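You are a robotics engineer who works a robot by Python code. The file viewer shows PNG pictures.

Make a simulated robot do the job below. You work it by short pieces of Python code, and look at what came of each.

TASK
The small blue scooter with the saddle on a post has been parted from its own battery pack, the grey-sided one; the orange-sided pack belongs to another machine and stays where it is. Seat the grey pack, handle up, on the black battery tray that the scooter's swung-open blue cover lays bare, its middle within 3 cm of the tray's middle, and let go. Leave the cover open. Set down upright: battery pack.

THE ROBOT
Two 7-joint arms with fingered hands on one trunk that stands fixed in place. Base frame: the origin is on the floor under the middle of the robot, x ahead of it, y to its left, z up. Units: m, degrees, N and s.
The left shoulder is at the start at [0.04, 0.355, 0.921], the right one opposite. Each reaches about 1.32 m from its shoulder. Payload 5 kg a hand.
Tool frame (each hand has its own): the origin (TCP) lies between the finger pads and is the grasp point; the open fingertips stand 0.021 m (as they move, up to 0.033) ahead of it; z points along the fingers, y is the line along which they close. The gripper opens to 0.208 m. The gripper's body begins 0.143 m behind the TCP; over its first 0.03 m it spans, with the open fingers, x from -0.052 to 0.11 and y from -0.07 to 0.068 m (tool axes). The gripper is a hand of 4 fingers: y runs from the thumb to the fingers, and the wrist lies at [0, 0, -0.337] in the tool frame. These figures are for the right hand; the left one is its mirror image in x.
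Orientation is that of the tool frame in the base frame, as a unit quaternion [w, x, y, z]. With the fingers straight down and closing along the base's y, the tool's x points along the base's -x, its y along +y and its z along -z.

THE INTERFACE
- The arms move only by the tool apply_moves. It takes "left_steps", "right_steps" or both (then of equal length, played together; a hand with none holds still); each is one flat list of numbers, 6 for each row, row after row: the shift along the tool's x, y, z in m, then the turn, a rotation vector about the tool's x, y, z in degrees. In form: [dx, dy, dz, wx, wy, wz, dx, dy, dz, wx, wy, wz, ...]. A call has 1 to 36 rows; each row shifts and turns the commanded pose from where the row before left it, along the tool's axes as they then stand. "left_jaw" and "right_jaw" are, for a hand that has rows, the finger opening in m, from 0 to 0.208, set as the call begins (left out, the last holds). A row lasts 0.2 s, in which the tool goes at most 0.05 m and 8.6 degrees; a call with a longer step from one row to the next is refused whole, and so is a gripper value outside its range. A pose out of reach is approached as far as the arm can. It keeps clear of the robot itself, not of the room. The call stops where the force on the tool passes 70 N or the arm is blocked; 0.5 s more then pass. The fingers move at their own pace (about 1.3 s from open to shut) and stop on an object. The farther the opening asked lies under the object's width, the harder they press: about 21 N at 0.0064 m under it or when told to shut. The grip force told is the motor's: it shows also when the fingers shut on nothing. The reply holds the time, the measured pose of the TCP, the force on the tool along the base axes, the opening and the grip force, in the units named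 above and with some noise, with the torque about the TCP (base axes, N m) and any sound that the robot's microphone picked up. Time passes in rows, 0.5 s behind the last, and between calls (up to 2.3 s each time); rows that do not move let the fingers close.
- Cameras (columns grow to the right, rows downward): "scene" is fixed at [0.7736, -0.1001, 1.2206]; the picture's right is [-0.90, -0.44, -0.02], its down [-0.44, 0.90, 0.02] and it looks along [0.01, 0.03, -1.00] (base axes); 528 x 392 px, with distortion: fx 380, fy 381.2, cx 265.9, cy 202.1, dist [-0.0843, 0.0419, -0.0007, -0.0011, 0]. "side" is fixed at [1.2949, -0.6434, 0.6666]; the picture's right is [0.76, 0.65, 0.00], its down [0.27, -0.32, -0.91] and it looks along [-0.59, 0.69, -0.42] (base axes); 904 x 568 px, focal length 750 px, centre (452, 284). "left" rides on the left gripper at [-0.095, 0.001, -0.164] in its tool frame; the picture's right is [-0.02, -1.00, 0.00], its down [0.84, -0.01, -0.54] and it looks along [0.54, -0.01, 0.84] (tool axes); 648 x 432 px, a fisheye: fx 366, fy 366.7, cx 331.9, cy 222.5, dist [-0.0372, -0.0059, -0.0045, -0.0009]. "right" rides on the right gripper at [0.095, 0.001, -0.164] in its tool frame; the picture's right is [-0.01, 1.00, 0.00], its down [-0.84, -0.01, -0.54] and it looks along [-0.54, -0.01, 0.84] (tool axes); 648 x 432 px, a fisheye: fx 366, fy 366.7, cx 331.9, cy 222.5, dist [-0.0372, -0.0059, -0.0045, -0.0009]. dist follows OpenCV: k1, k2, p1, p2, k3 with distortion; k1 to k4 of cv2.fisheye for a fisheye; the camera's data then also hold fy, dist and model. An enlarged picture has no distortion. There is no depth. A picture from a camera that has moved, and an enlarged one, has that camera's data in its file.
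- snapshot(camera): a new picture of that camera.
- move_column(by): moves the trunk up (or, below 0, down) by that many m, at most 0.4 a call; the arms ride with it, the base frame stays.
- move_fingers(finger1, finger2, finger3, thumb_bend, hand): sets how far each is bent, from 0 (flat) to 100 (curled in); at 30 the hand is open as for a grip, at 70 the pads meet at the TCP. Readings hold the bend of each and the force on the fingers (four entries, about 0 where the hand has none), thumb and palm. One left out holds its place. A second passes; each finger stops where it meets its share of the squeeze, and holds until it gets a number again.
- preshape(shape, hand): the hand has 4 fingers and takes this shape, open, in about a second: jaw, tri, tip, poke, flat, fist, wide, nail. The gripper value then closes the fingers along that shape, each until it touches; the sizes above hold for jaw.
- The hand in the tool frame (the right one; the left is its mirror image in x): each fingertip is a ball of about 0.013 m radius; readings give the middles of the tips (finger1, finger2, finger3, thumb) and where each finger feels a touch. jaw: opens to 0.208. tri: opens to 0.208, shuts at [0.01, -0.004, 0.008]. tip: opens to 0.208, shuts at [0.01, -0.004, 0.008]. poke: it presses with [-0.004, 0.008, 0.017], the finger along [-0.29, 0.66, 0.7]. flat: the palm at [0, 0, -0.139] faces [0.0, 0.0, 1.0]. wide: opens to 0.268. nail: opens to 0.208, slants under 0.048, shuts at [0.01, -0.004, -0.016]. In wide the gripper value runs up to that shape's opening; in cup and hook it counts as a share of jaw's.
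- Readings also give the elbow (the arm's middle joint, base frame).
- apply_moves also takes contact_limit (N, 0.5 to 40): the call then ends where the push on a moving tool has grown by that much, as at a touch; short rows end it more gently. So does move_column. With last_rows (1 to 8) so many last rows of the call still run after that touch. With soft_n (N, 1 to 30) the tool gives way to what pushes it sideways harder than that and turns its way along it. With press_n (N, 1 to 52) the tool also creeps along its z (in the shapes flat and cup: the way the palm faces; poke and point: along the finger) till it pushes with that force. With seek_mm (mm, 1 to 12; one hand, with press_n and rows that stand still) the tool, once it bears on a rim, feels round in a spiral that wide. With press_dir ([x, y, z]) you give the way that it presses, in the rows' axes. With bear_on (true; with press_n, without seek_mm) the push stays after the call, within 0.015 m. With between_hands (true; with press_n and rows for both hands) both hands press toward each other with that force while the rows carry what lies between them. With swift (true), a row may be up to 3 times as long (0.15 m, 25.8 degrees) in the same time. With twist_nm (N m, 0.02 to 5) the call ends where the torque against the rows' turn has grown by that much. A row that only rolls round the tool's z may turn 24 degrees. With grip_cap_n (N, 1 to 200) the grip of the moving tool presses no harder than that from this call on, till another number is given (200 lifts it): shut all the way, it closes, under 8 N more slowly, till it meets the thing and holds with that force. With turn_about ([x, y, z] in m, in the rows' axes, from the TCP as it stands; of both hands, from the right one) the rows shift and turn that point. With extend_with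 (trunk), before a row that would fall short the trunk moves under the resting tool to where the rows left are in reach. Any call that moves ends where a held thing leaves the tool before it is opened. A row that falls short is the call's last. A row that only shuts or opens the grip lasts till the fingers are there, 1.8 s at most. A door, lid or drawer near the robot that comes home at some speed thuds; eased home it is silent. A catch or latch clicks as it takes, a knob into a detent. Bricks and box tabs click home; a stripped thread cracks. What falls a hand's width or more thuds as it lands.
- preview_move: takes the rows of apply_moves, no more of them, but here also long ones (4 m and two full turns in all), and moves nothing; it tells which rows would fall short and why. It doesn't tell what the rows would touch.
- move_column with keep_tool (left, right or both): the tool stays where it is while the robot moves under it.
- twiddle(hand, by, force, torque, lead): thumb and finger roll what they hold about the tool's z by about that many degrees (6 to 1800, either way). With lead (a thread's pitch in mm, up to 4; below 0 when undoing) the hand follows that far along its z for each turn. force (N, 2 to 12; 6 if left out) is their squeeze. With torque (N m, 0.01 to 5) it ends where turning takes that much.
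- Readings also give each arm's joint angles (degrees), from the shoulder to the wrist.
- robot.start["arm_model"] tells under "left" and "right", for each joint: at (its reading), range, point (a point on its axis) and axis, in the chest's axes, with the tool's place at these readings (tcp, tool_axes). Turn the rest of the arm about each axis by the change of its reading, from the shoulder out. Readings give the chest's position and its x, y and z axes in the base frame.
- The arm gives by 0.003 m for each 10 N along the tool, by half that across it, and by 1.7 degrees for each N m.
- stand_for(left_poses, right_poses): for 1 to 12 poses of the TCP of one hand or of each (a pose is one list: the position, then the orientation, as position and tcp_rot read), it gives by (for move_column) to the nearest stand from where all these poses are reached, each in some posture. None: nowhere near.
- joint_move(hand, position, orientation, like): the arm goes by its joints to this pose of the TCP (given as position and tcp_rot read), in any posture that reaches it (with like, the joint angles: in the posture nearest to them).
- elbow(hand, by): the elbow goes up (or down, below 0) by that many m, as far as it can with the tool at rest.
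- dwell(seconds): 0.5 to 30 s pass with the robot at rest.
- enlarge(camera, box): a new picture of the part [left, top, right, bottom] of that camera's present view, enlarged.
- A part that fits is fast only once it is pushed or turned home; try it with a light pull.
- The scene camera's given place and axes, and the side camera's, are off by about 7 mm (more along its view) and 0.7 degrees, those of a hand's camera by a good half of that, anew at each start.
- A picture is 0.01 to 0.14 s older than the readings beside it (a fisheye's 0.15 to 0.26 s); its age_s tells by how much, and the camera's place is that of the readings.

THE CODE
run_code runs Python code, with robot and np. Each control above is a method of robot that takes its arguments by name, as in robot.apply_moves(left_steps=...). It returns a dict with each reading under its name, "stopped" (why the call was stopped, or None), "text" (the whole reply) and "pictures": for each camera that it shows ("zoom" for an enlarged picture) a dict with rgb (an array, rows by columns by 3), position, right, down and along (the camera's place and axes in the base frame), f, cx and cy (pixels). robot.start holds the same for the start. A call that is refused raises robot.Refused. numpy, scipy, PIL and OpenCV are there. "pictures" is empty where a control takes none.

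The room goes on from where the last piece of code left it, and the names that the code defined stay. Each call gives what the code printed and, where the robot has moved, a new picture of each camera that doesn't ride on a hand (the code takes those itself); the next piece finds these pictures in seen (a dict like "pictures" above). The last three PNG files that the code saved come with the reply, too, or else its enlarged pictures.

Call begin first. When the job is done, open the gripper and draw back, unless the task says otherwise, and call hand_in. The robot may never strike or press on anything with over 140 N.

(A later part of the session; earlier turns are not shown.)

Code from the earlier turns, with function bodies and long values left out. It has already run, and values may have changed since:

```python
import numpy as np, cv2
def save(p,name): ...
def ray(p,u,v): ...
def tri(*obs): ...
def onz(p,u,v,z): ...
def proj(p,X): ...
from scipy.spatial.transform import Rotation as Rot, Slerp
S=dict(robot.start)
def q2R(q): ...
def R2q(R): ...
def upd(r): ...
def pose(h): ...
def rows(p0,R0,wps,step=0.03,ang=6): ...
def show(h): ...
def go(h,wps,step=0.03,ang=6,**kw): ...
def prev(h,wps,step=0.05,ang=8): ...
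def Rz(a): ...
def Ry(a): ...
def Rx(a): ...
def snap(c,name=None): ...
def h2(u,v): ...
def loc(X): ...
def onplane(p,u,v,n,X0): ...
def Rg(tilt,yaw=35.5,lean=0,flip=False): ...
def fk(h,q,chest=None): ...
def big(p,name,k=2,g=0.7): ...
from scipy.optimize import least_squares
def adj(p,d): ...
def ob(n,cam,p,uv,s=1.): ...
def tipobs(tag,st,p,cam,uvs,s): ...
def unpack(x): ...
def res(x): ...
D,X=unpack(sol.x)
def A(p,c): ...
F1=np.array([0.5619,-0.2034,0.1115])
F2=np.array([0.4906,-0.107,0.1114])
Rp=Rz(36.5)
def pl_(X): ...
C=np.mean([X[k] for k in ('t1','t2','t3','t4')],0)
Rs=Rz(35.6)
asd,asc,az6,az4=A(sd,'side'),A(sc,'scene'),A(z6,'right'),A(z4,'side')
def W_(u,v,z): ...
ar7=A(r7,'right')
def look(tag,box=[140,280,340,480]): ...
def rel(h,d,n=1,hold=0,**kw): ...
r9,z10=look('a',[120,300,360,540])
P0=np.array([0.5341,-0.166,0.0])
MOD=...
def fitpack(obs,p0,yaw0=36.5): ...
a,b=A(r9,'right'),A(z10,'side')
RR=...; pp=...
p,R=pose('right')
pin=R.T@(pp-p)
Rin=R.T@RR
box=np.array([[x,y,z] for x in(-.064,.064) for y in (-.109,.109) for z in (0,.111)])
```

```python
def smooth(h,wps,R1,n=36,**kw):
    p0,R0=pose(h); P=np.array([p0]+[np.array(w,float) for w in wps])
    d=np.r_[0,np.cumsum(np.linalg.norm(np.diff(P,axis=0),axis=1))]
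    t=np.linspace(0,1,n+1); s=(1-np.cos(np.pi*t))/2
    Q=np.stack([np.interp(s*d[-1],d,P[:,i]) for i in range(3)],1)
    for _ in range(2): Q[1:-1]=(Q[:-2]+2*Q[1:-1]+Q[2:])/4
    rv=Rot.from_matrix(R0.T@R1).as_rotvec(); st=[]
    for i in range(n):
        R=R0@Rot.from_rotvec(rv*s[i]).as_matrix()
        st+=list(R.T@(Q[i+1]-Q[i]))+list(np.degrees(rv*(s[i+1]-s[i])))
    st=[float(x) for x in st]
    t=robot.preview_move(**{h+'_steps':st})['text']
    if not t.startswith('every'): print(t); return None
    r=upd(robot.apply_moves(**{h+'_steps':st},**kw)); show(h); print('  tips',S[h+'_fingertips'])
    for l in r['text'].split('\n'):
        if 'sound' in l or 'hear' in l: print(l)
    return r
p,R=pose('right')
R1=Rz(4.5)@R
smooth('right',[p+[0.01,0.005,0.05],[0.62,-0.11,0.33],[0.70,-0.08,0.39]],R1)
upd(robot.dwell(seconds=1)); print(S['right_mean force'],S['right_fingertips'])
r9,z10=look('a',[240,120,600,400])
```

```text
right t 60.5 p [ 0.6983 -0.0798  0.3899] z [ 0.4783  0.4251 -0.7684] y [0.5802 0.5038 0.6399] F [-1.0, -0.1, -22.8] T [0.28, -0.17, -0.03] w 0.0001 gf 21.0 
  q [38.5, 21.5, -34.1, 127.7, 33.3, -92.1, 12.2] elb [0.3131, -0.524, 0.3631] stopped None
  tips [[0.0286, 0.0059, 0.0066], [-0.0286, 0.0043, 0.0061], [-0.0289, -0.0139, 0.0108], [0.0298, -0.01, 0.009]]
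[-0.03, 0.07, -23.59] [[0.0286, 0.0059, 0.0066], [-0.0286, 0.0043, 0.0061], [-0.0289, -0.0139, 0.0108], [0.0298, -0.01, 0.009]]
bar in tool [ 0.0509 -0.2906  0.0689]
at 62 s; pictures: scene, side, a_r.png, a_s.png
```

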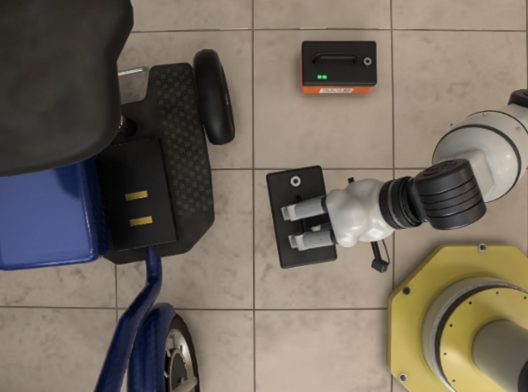

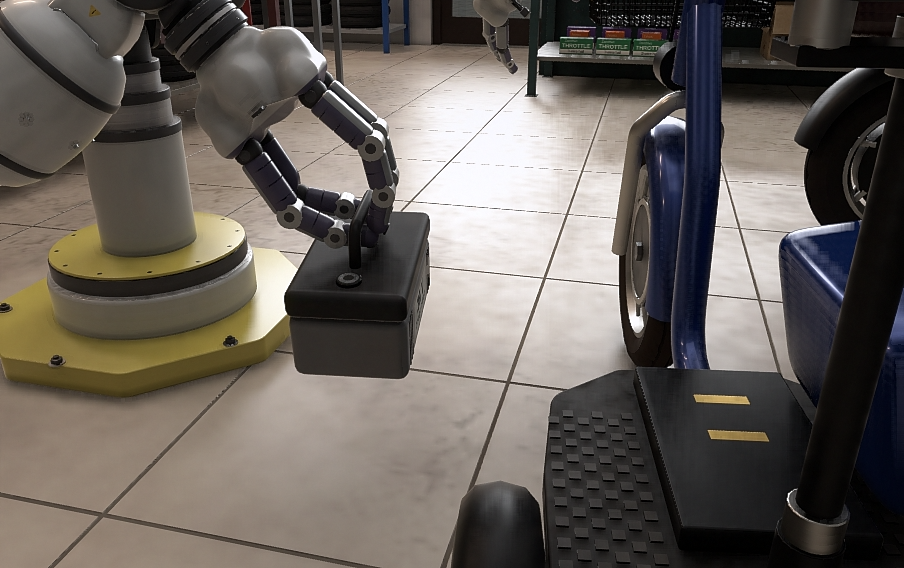

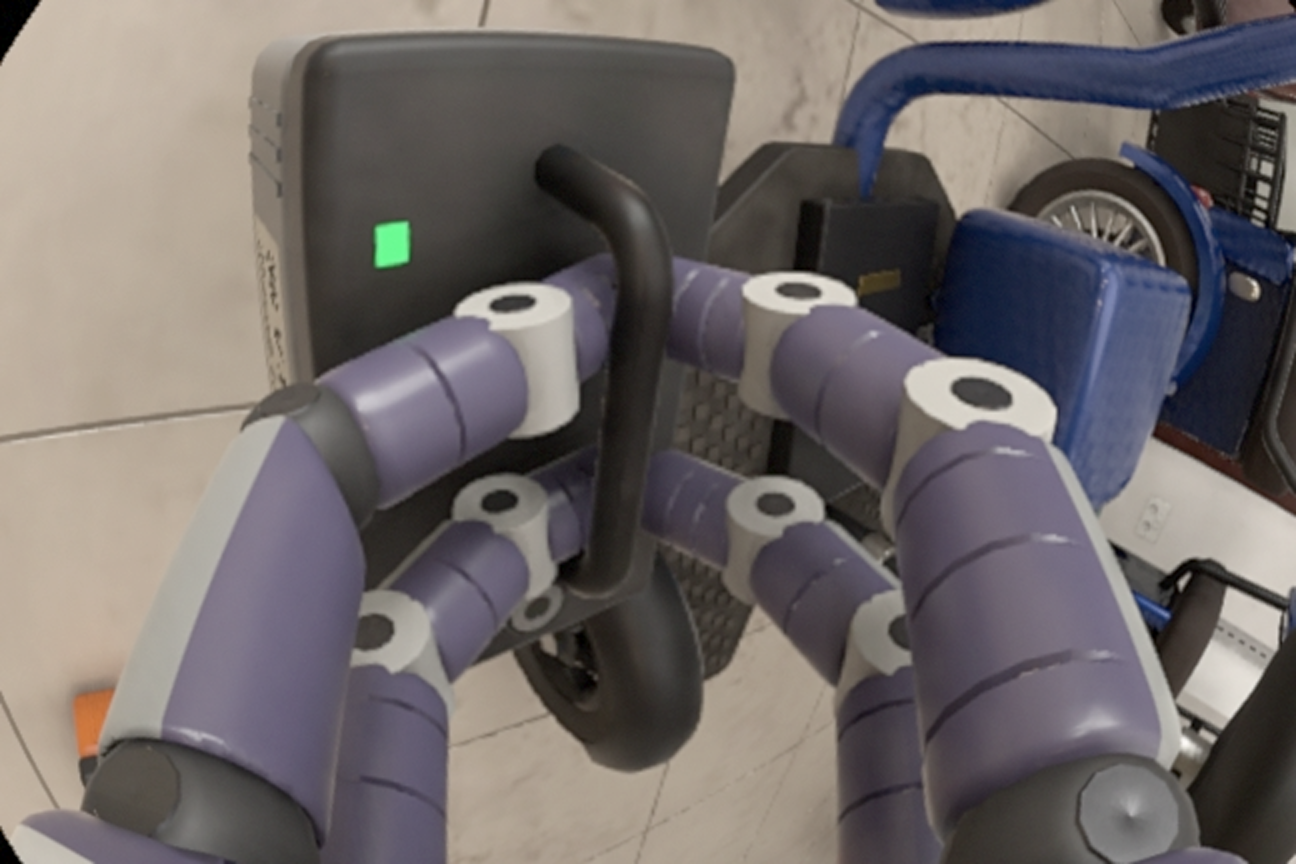

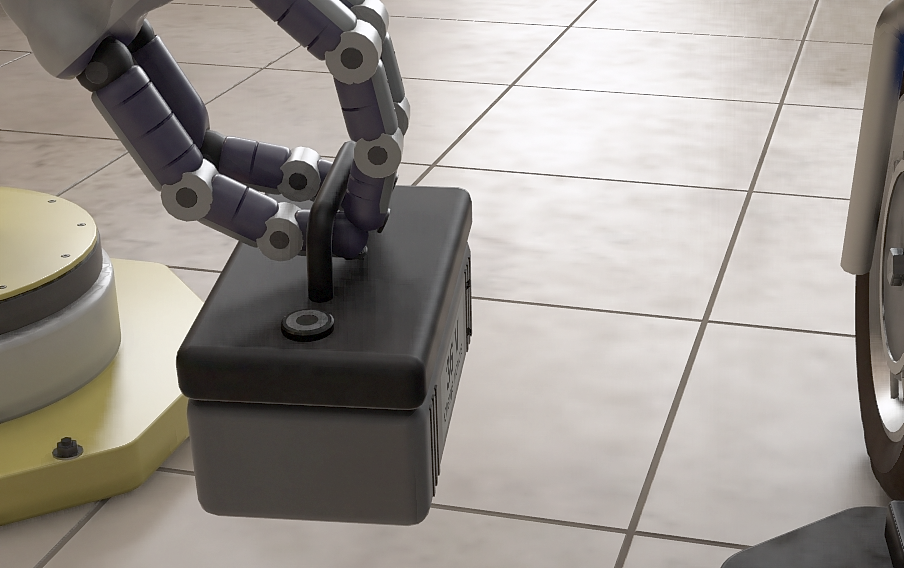

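```python
def packnow():
    p,R=pose('right'); c=p+R@pin; RR=R@Rin
    cs=np.array([loc(x) for x in c+box@RR.T])
    print('pack loc',loc(c),'eul(z,y,x)',Rot.from_matrix(Rs.T@RR).as_euler('ZYX',degrees=True),'low',cs[:,2].min(),'high',cs[:,2].max(),'umax',cs[:,0].max(),'TCP',loc(p))
packnow()
p,R=pose('right')
R2=Rs@Rx(3.0)@Rin.T
def tcp_for(u,v,z,R): return W_(u,v,z)-R@pin
smooth('right',[tcp_for(-0.25,0.06,0.238,R2),tcp_for(-0.06,0.008,0.232,R2)],R2)
upd(robot.dwell(seconds=1)); print(S['right_mean force'],S['right_fingertips']); packnow()
r9,z10=look('a',[560,170,904,520])
```

```text
pack loc [-0.4229  0.1332  0.242 ] eul(z,y,x) [0.2492 1.0284 5.0195] low 0.23132704050954642 high 0.36325183919149673 umax -0.356615548729077 TCP [-0.4072  0.1335  0.3906]
right t 69.7 p [1.0616 0.0332 0.3818] z [ 0.5097  0.4098 -0.7564] y [0.5597 0.5097 0.6534] F [0.6, 0.0, -23.2] T [0.28, -0.07, 0.03] w 0.0001 gf 20.9 
  q [66.6, 1.3, -36.5, 65.2, 34.8, -69.2, -7.2] elb [0.506, -0.346, 0.5087] stopped None
  tips [[0.0286, 0.0059, 0.0066], [-0.0286, 0.0043, 0.0061], [-0.0292, -0.0164, 0.0104], [0.0298, -0.01, 0.009]]
[-0.24, 0.01, -23.67] [[0.0286, 0.0059, 0.0066], [-0.0286, 0.0043, 0.0061], [-0.0292, -0.0164, 0.0104], [0.0298, -0.01, 0.009]]
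pack loc [-0.0587  0.0094  0.233 ] eul(z,y,x) [-0.175  -0.1936  3.0559] low 0.22697925000580188 high 0.3498746320354405 umax 0.005574654441205969 TCP [-0.0461  0.0148  0.3818]
bar in tool [ 0.209  -0.546  -0.1762]
at 71 s; pictures: scene, side, a_r.png, a_s.png
```

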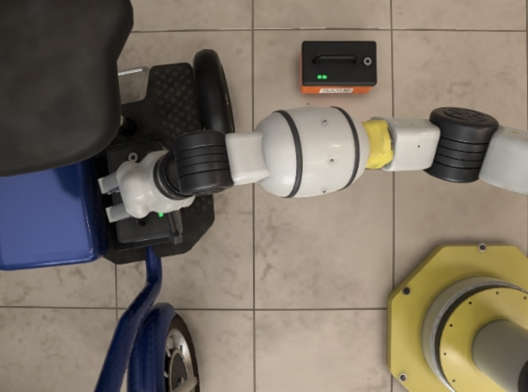

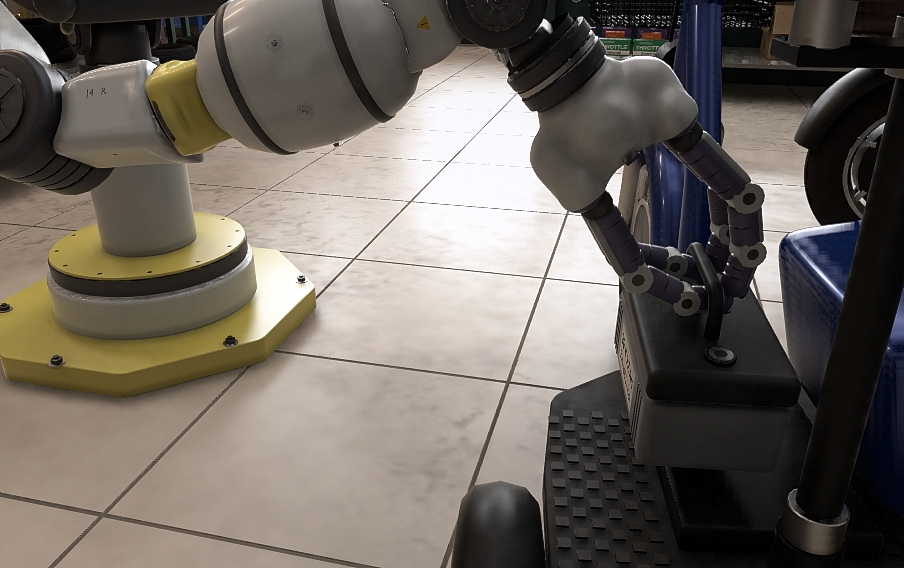

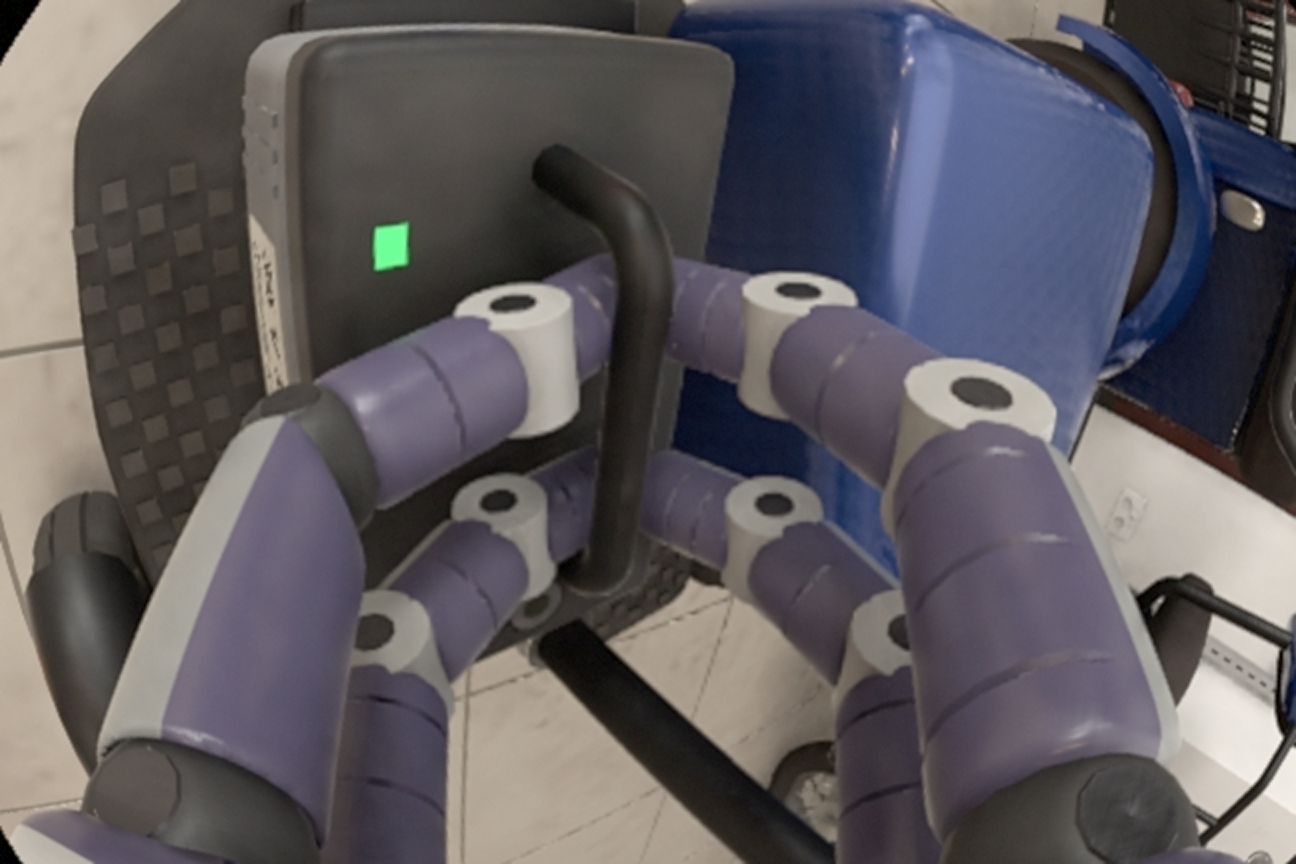

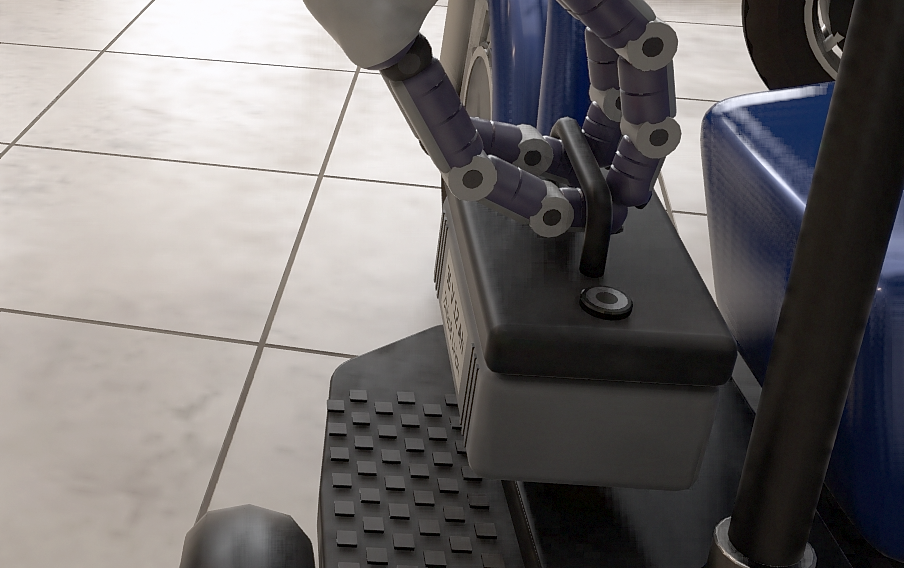

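```python
a,b=A(r9,'right'),A(z10,'side')
p,R=pose('right')
pp,RR=fitpack([('led',a,h2(391,246),1),('lock',a,h2(534,609),1.5),('f2',a,h2(551,168),2),('c4',a,h2(733,52),3),('c3',a,h2(306,38),3),('lock',b,(605,298),2),('f1',b,(592,271),2),('c1',b,(733,343),5),('c2',b,(487,332),5),('c4',b,(652,190),8)],p+R@pin)
pin=R.T@(pp-p); Rin=R.T@RR; packnow()
# cover's upper near edge
c_front=tri((a,*h2(908,62)),(az6,*h2(1052,1200)),(ar7,*h2(1010,40)),(b,712,120)); print(loc(c_front[0]),c_front[1])
for uv in [(701,135),(706,200),(713,270),(722,315)]:
    print([loc(onplane(b,*uv,Rs[:,1],C+Rs[:,1]*vv)) for vv in (0.12,0.135)])
```

```text
fit [ 1.0556  0.0203  0.2303  2.7617  0.3153 34.975 ] res [-0.1 -0.4  0.5  0.2 -0.   0.  -1.1  1.   1.2  0.3 -0.7  0.4 -0.5  0.2
  1.1  0.2  1.3 -0.4 -1.9 -3. ]
pack loc [-0.0582  0.0075  0.2303] eul(z,y,x) [-0.625   0.3153  2.7617] low 0.22468915011691742 high 0.34676630351825344 umax 0.007604446698059387 TCP [-0.0461  0.0148  0.3818]
[0.0591 0.1247 0.374 ] [0.0073, 0.0118, 0.0048, 0.0036]
[array([0.0501, 0.12  , 0.3615]), array([0.0557, 0.135 , 0.3557])]
[array([0.062 , 0.12  , 0.3129]), array([0.0678, 0.135 , 0.3061])]
[array([0.0765, 0.12  , 0.258 ]), array([0.0826, 0.135 , 0.2502])]
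[array([0.0893, 0.12  , 0.2214]), array([0.0957, 0.135 , 0.2129])]
at 71 s; pictures: none, as the robot has not moved
```

```python
R3=Rs@Rx(2.0)@Rin.T
go('right',[(tcp_for(-0.04,0.004,0.213,R3),R3),(tcp_for(-0.014,0.001,0.210,R3),R3)],step=0.005,contact_limit=5)
upd(robot.dwell(seconds=1)); print(S['right_mean force'],S['right_fingertips']); packnow()
r9,z10=look('a',[560,170,904,520])
```

```text
right t 74.0 p [1.0997 0.0546 0.3622] z [ 0.5135  0.4087 -0.7545] y [0.5455 0.5232 0.6547] F [0.0, 0.8, -22.6] T [0.33, -0.05, -0.03] w 0.0001 gf 21.0 
  q [70.3, -2.7, -36.8, 53.4, 35.1, -63.0, -11.6] elb [0.5187, -0.3089, 0.5361] stopped None
[0.21, -0.02, -23.43] [[0.0286, 0.0059, 0.0066], [-0.0287, 0.0039, 0.0055], [-0.0292, -0.0164, 0.0104], [0.0298, -0.01, 0.009]]
pack loc [-0.0141 -0.0001  0.2105] eul(z,y,x) [0.0915 0.0934 1.9049] low 0.20674743463040832 high 0.3251410203854339 umax 0.050243866967881044 TCP [-0.0028  0.0095  0.3619]
bar in tool [ 0.2277 -0.5602 -0.2217]
at 75 s; pictures: scene, side, a_r.png, a_s.png
```

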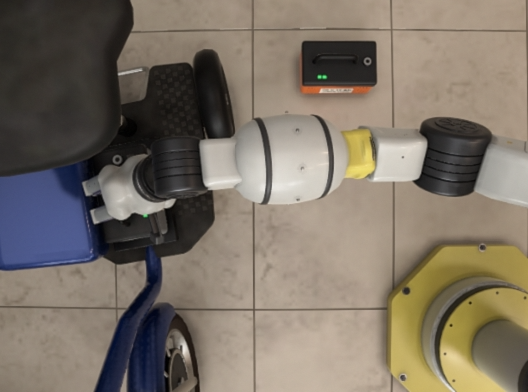

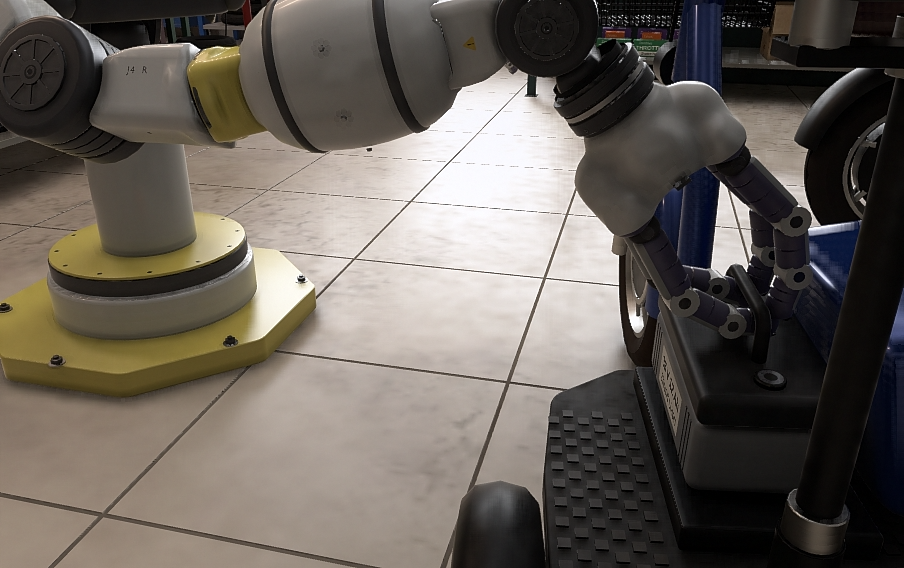

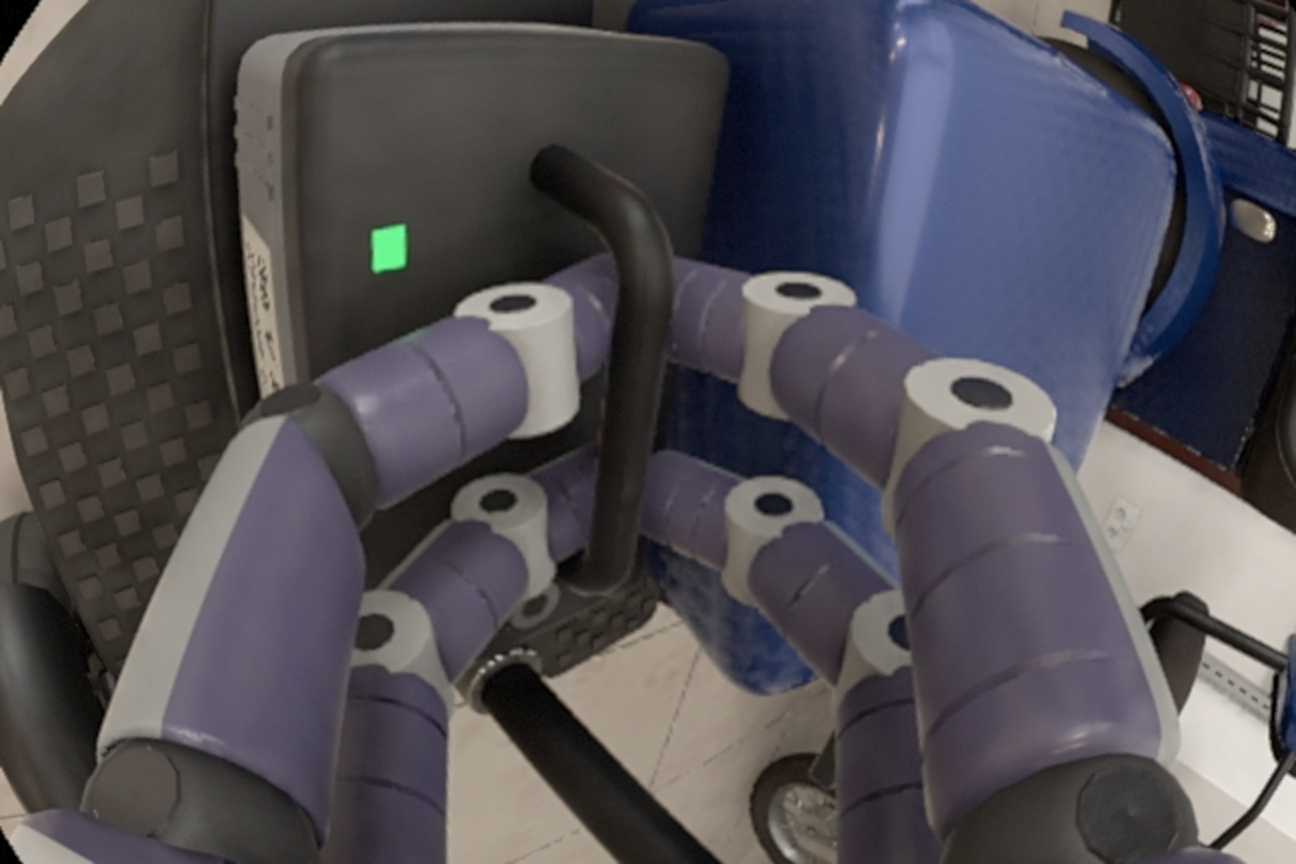

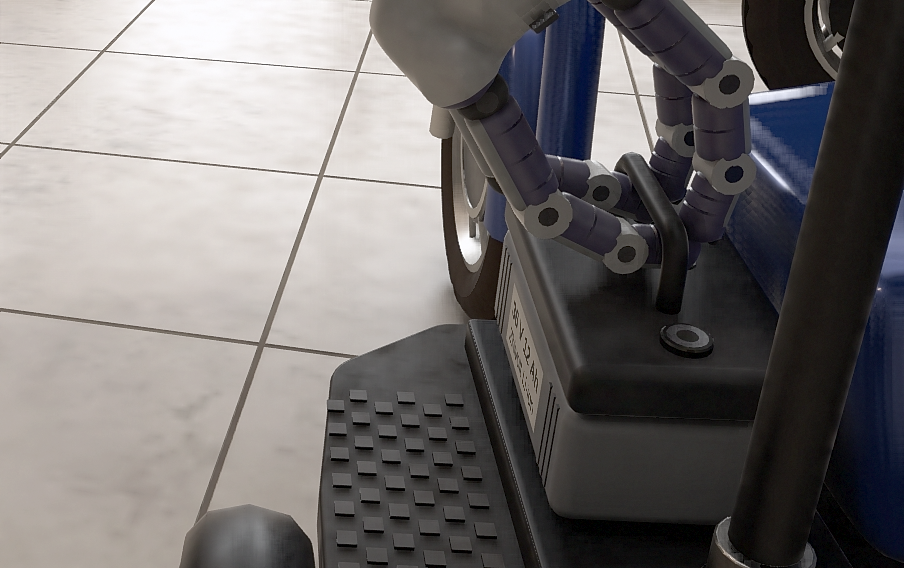

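```python
for i in range(12):
    d=np.array([0,0,-0.003])+(0.001*Rs[:,0] if i<2 else 0)
    p,R=pose('right')
    r=upd(robot.apply_moves(right_steps=([float(x) for x in R.T@d/2]+[0,0,0])*2+[0]*18))
    F=r['right_mean force']; print(loc(pose('right')[0]),F,S['right_ft_torque'],S['right_fingertips'][2:],r['stopped'],[l for l in r['text'].split('\n') if 'sound' in l])
    if F[2]>-3 or np.hypot(F[0],F[1])>10: break
packnow()
r9,z10=look('a',[560,170,904,520])
```

```text
[-0.0007  0.0098  0.3585] [0.26, -0.28, -23.47] [0.33, -0.12, 0.01] [[-0.0292, -0.0164, 0.0104], [0.0298, -0.01, 0.009]] None []
[-0.0014  0.0096  0.3556] [0.08, 0.16, -22.82] [0.28, -0.11, -0.01] [[-0.0292, -0.0164, 0.0104], [0.0298, -0.01, 0.009]] None []
[-0.0014  0.0104  0.3541] [-0.43, 0.67, -20.02] [0.06, -0.22, -0.01] [[-0.0281, -0.0147, 0.0097], [0.0298, -0.01, 0.009]] None []
[-0.0008  0.0112  0.3508] [-1.55, 1.33, -17.57] [-0.06, -0.3, -0.03] [[-0.0281, -0.0147, 0.0097], [0.0298, -0.01, 0.009]] None []
[-0.0009  0.0089  0.3483] [-1.39, 0.75, -16.3] [-0.14, -0.3, -0.01] [[-0.0281, -0.0147, 0.0097], [0.0305, -0.011, 0.009]] None []
[-0.0008  0.0112  0.3469] [-0.81, 1.4, -12.72] [-0.14, -0.25, -0.06] [[-0.0281, -0.0147, 0.0097], [0.03, -0.0099, 0.0091]] None []
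[-0.0009  0.0098  0.3477] [-1.57, 1.99, -6.32] [-0.09, -0.11, -0.05] [[-0.0295, -0.0131, 0.0102], [0.03, -0.0099, 0.0091]] None []
[-0.0029  0.0111  0.3445] [-0.34, 2.33, -1.77] [0.02, 0.0, -0.06] [[-0.0295, -0.0131, 0.0102], [0.03, -0.0099, 0.0091]] None []
pack loc [-0.0149  0.0001  0.1932] eul(z,y,x) [-0.0486  0.3347  1.3909] low 0.1901968387205897 high 0.30720161408741586 umax 0.0498657590587103 TCP [-0.0029  0.0111  0.3445]
bar in tool [ 0.2256 -0.5492 -0.2337]
at 84 s; pictures: scene, side, a_r.png, a_s.png
```

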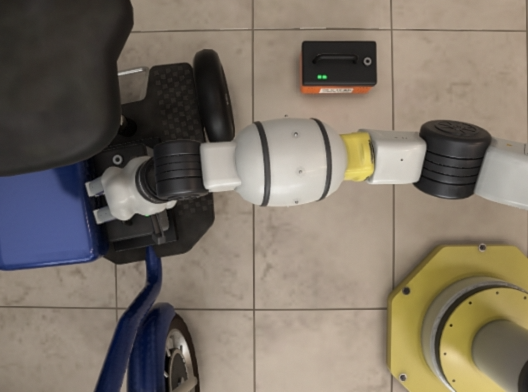

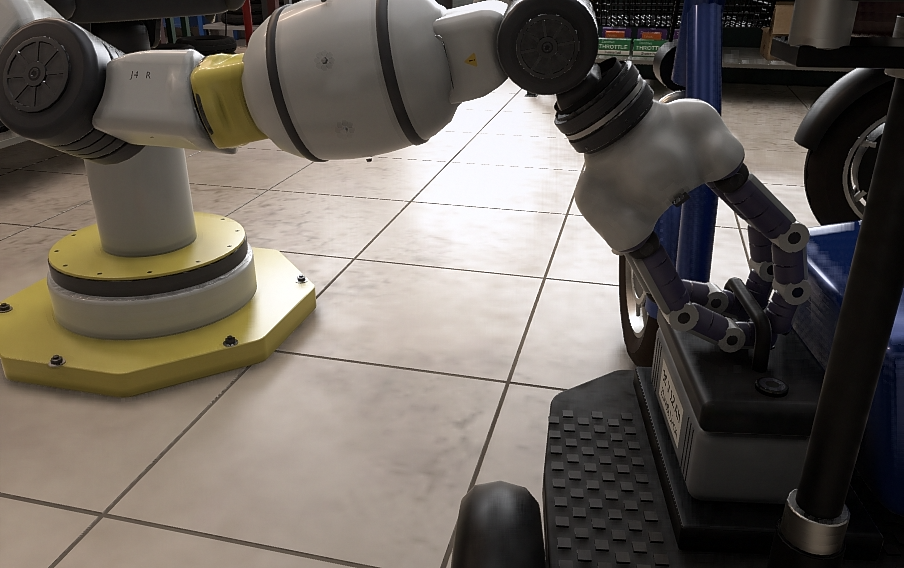

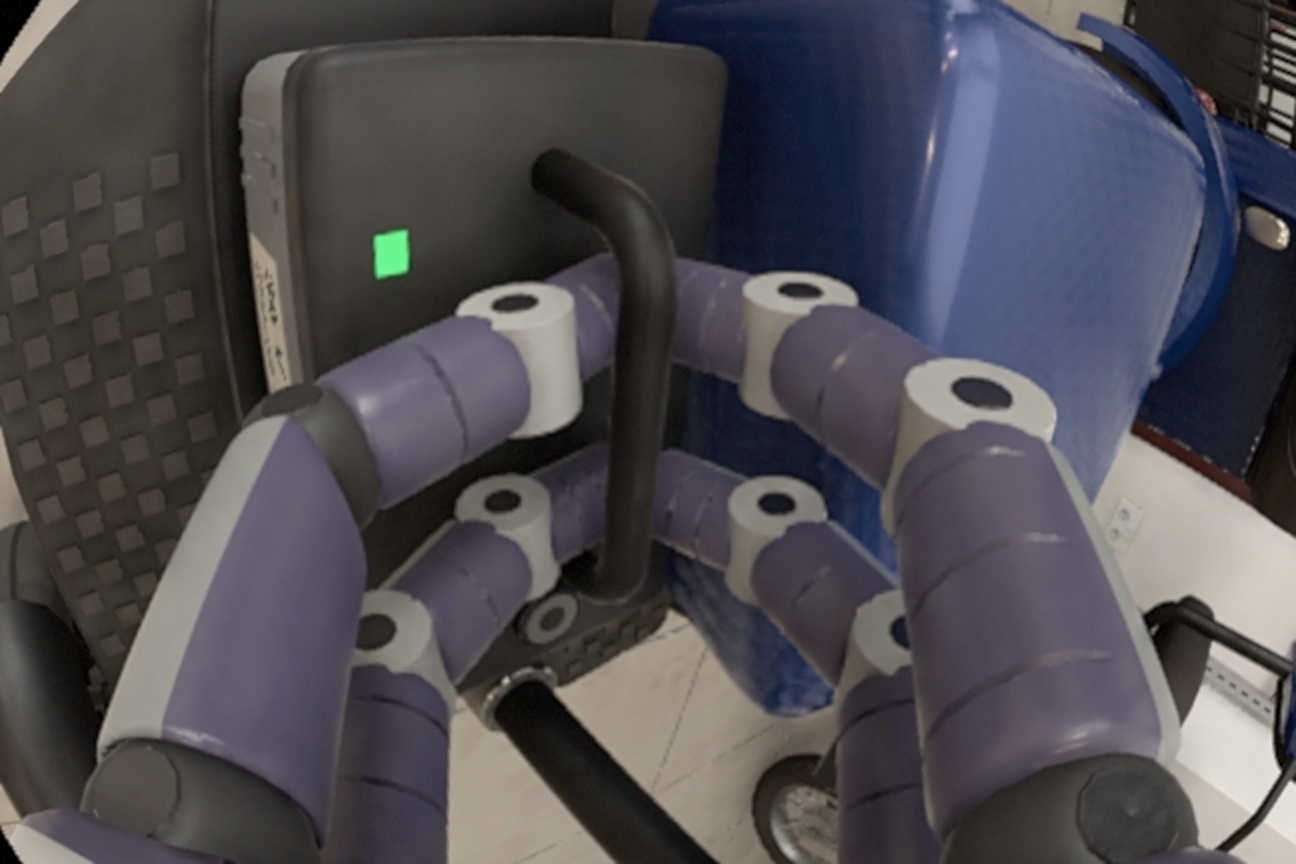

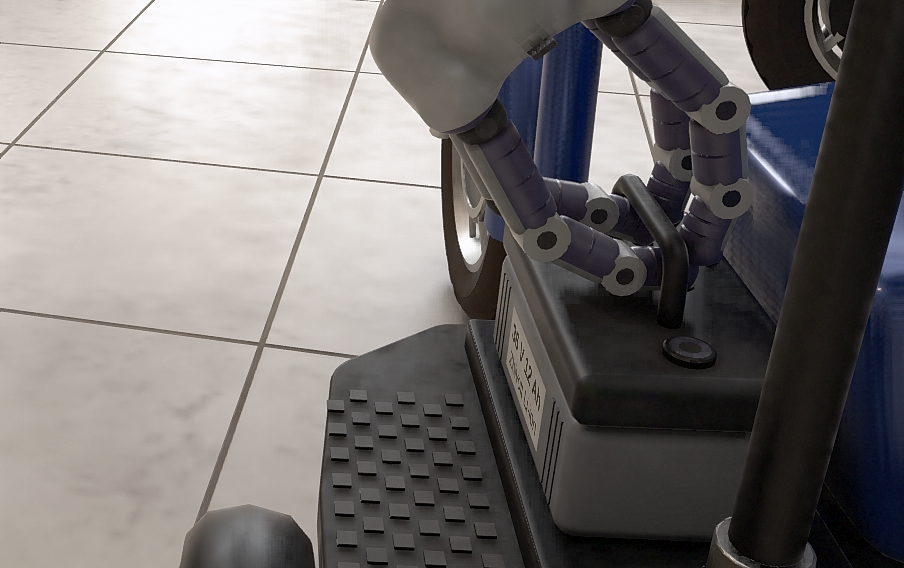

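```python
a,b=A(r9,'right'),A(z10,'side')
p,R=pose('right')
pp,RR=fitpack([('led',a,h2(392,253),1),('lock',a,h2(551,620),1.5),('f2',a,h2(551,172),2),('c4',a,h2(727,55),3),('c3',a,h2(303,52),3),('lock',b,(689,349),2),('f1',b,(671,322),2),('c2',b,(578,383),5)],p+R@pin)
print(loc(pp))
B=pp+RR@np.array([0,0.008,0.152]); print('bar in tool',R.T@(B-p))
d=np.array([0,0,0.003])-0.003*Rs[:,0]
r=upd(robot.apply_moves(right_steps=[0]*6+([float(x) for x in R.T@d/2]+[0,0,0])*2+[0]*24,right_jaw=0.026)); show('right'); print(r['right_mean force'],S['right_fingertips'],S['right_finger forces'])
r9,z10=look('a',[560,170,904,520])
```

```text
fit [ 1.1017  0.0377  0.1995 -0.6017 -0.4719 36.6395] res [-0.4  0.1 -0.3  0.   0.2 -0.  -0.   0.3  0.6 -0.5  0.2 -0.1 -0.2  0.1
  1.2 -0.1]
[-0.0106 -0.0051  0.1995]
bar in tool [-0.0061 -0.0031 -0.0113]
right t 87.1 p [1.0981 0.0542 0.3464] z [ 0.5111  0.4113 -0.7547] y [0.5478 0.5208 0.6548] F [1.7, 0.6, 5.8] T [0.17, 0.09, -0.05] w 0.0256 gf 0.0 
  q [69.6, -2.9, -36.6, 52.2, 35.2, -61.7, -12.3] elb [0.5175, -0.3075, 0.5365] stopped None
[1.51, -0.39, 5.67] [[0.0295, 0.0254, 0.0078], [-0.029, 0.0263, 0.0092], [-0.0292, -0.0259, 0.0076], [0.0291, -0.0245, 0.008]] [0.0, 0.0, 0.0, 0.1, 6.2, 0.0]
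bar in tool [-0.0052 -0.0034 -0.0093]
at 87 s; pictures: scene, side, a_r.png, a_s.png
```

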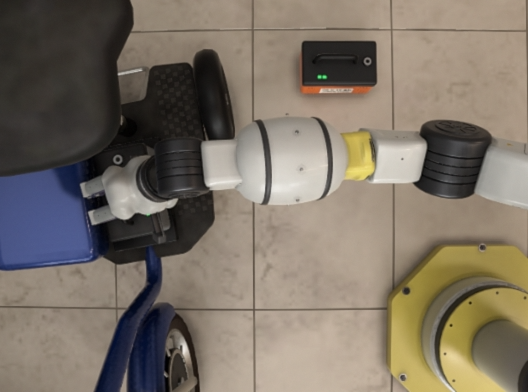

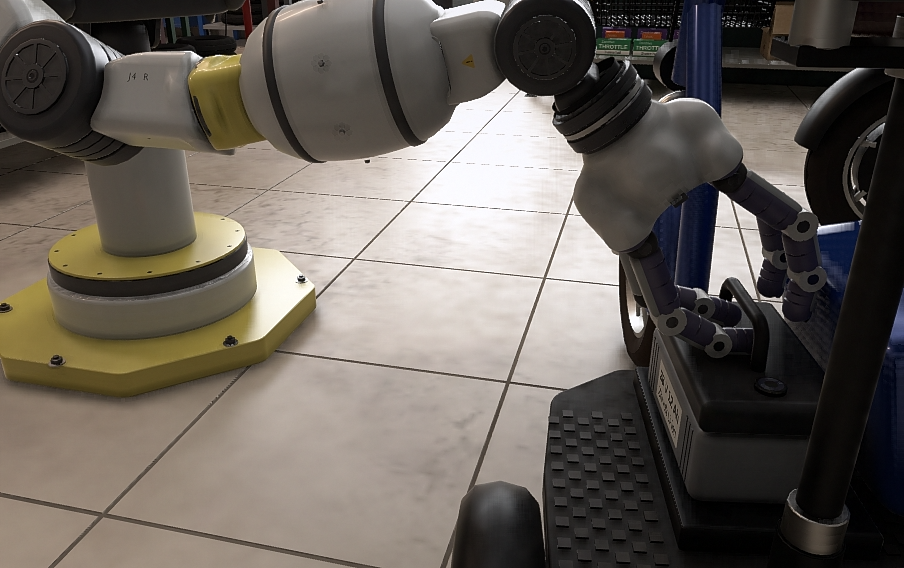

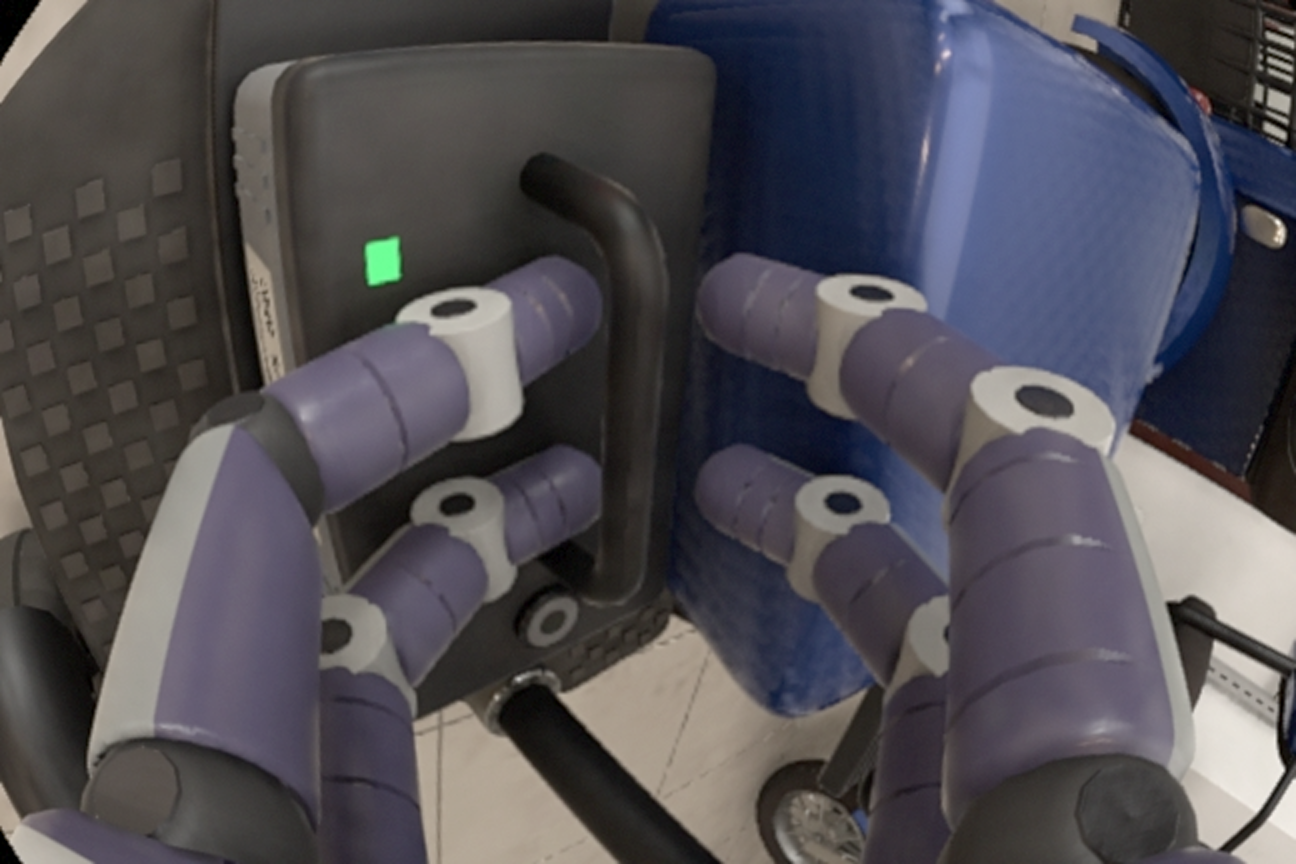

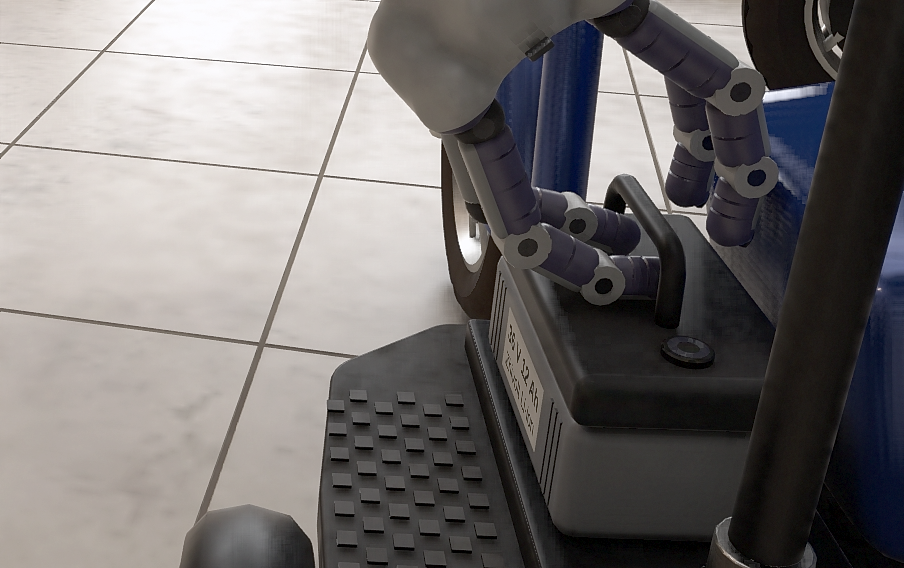

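```python
r=upd(robot.apply_moves(right_steps=[0,0,-0.003,0,0,0]*2+[0,-0.0007,-0.003,0,0,0]*3+[0,0,-0.005,0,0,0]*6+[0]*12)); show('right'); print(S['right_finger forces'])
p,R=pose('right'); print(loc(p),'bar in tool',R.T@(B-p))
r9,z10=look('a',[560,170,904,520])
```

```text
right t 90.7 p [1.074  0.0352 0.3727] z [ 0.5123  0.4078 -0.7558] y [0.5447 0.5261 0.6531] F [-0.3, -0.8, 0.6] T [-0.02, 0.03, 0.0] w 0.0251 gf 0.0 
  q [67.3, 0.4, -36.4, 61.9, 34.7, -67.2, -9.6] elb [0.5065, -0.3364, 0.5148] stopped None
[0.0, 0.0, 0.0, 0.0, 0.0, 0.0]
[-0.0346  0.0089  0.3727] bar in tool [-0.0058  0.0025  0.0307]
bar in tool [-0.0058  0.0025  0.0307]
at 91 s; pictures: scene, side, a_r.png, a_s.png
```

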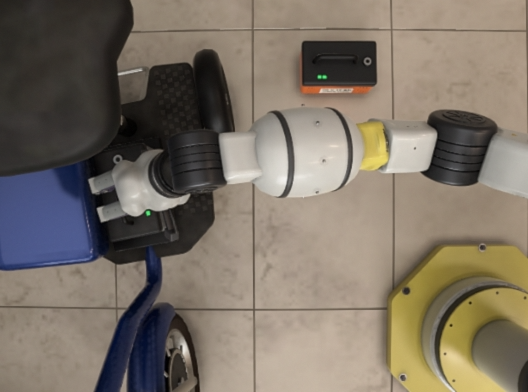

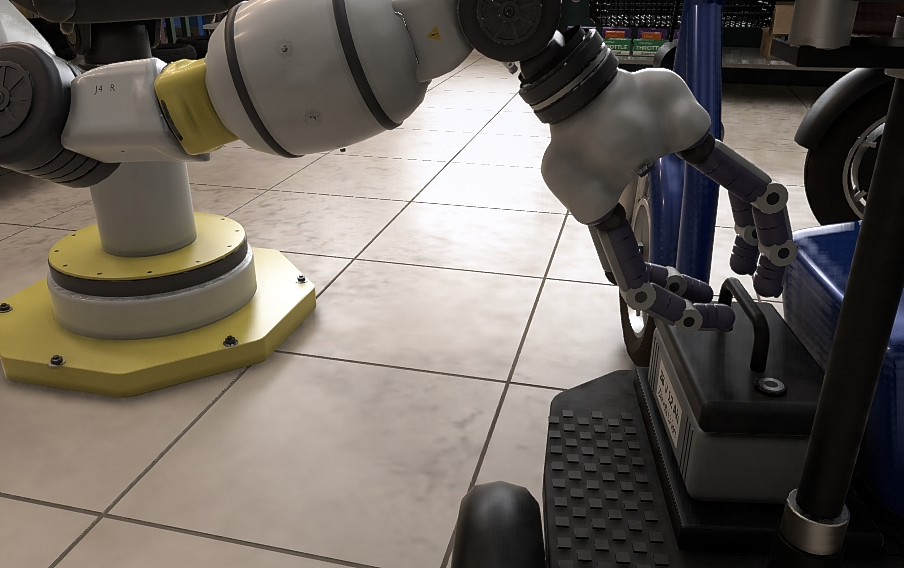

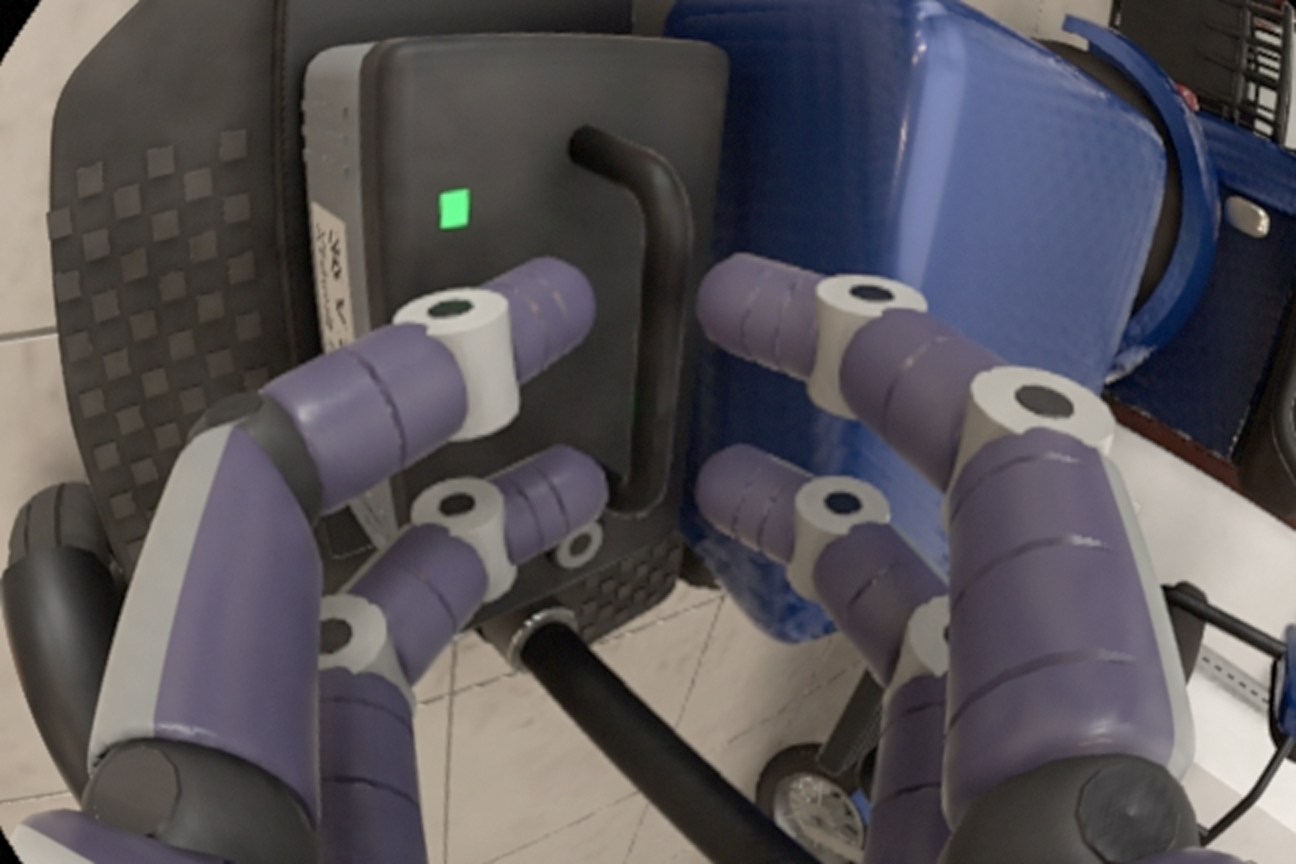

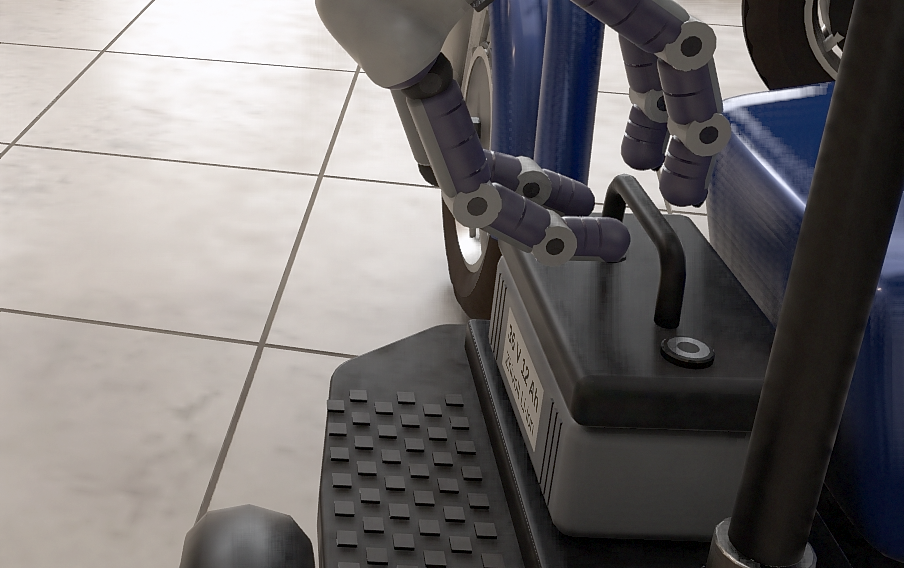

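```python
p,R=pose('right')
go('right',[(p-0.05*R[:,2],R),(W_(-0.42,0.07,0.43),R)],step=0.02)
upd(robot.apply_moves(right_steps=[0]*6*5,right_jaw=0.2)); upd(robot.dwell(seconds=2)); show('right')
f1=robot.enlarge(camera='scene',box=[60,100,240,280])['pictures']['zoom']; big(f1,'f1.png',2,0.6)
f2=robot.enlarge(camera='side',box=[560,220,904,568])['pictures']['zoom']; big(f2,'f2.png',1,0.6)
f3=snap('right'); big(f3,'f3.png')
```

```text
right t 95.2 p [ 0.7249 -0.1389  0.4292] z [ 0.5181  0.4061 -0.7527] y [0.5431 0.5237 0.6564] F [-0.3, -0.2, -1.0] T [0.03, -0.03, 0.0] w 0.0251 gf 0.0 
  q [40.2, 25.8, -28.8, 128.7, 38.0, -92.2, 8.4] elb [0.3211, -0.5611, 0.3868] stopped None
right t 99.6 p [ 0.7251 -0.139   0.4293] z [ 0.5113  0.4063 -0.7573] y [0.5452 0.5278 0.6513] F [-0.2, -0.3, 0.4] T [0.03, -0.03, 0.01] w 0.199 gf 0.2 
  q [40.5, 25.8, -28.8, 128.4, 38.4, -92.6, 8.4] elb [0.3209, -0.5617, 0.3872] stopped None
at 100 s; pictures: scene, side, f1.png, f2.png, f3.png
```

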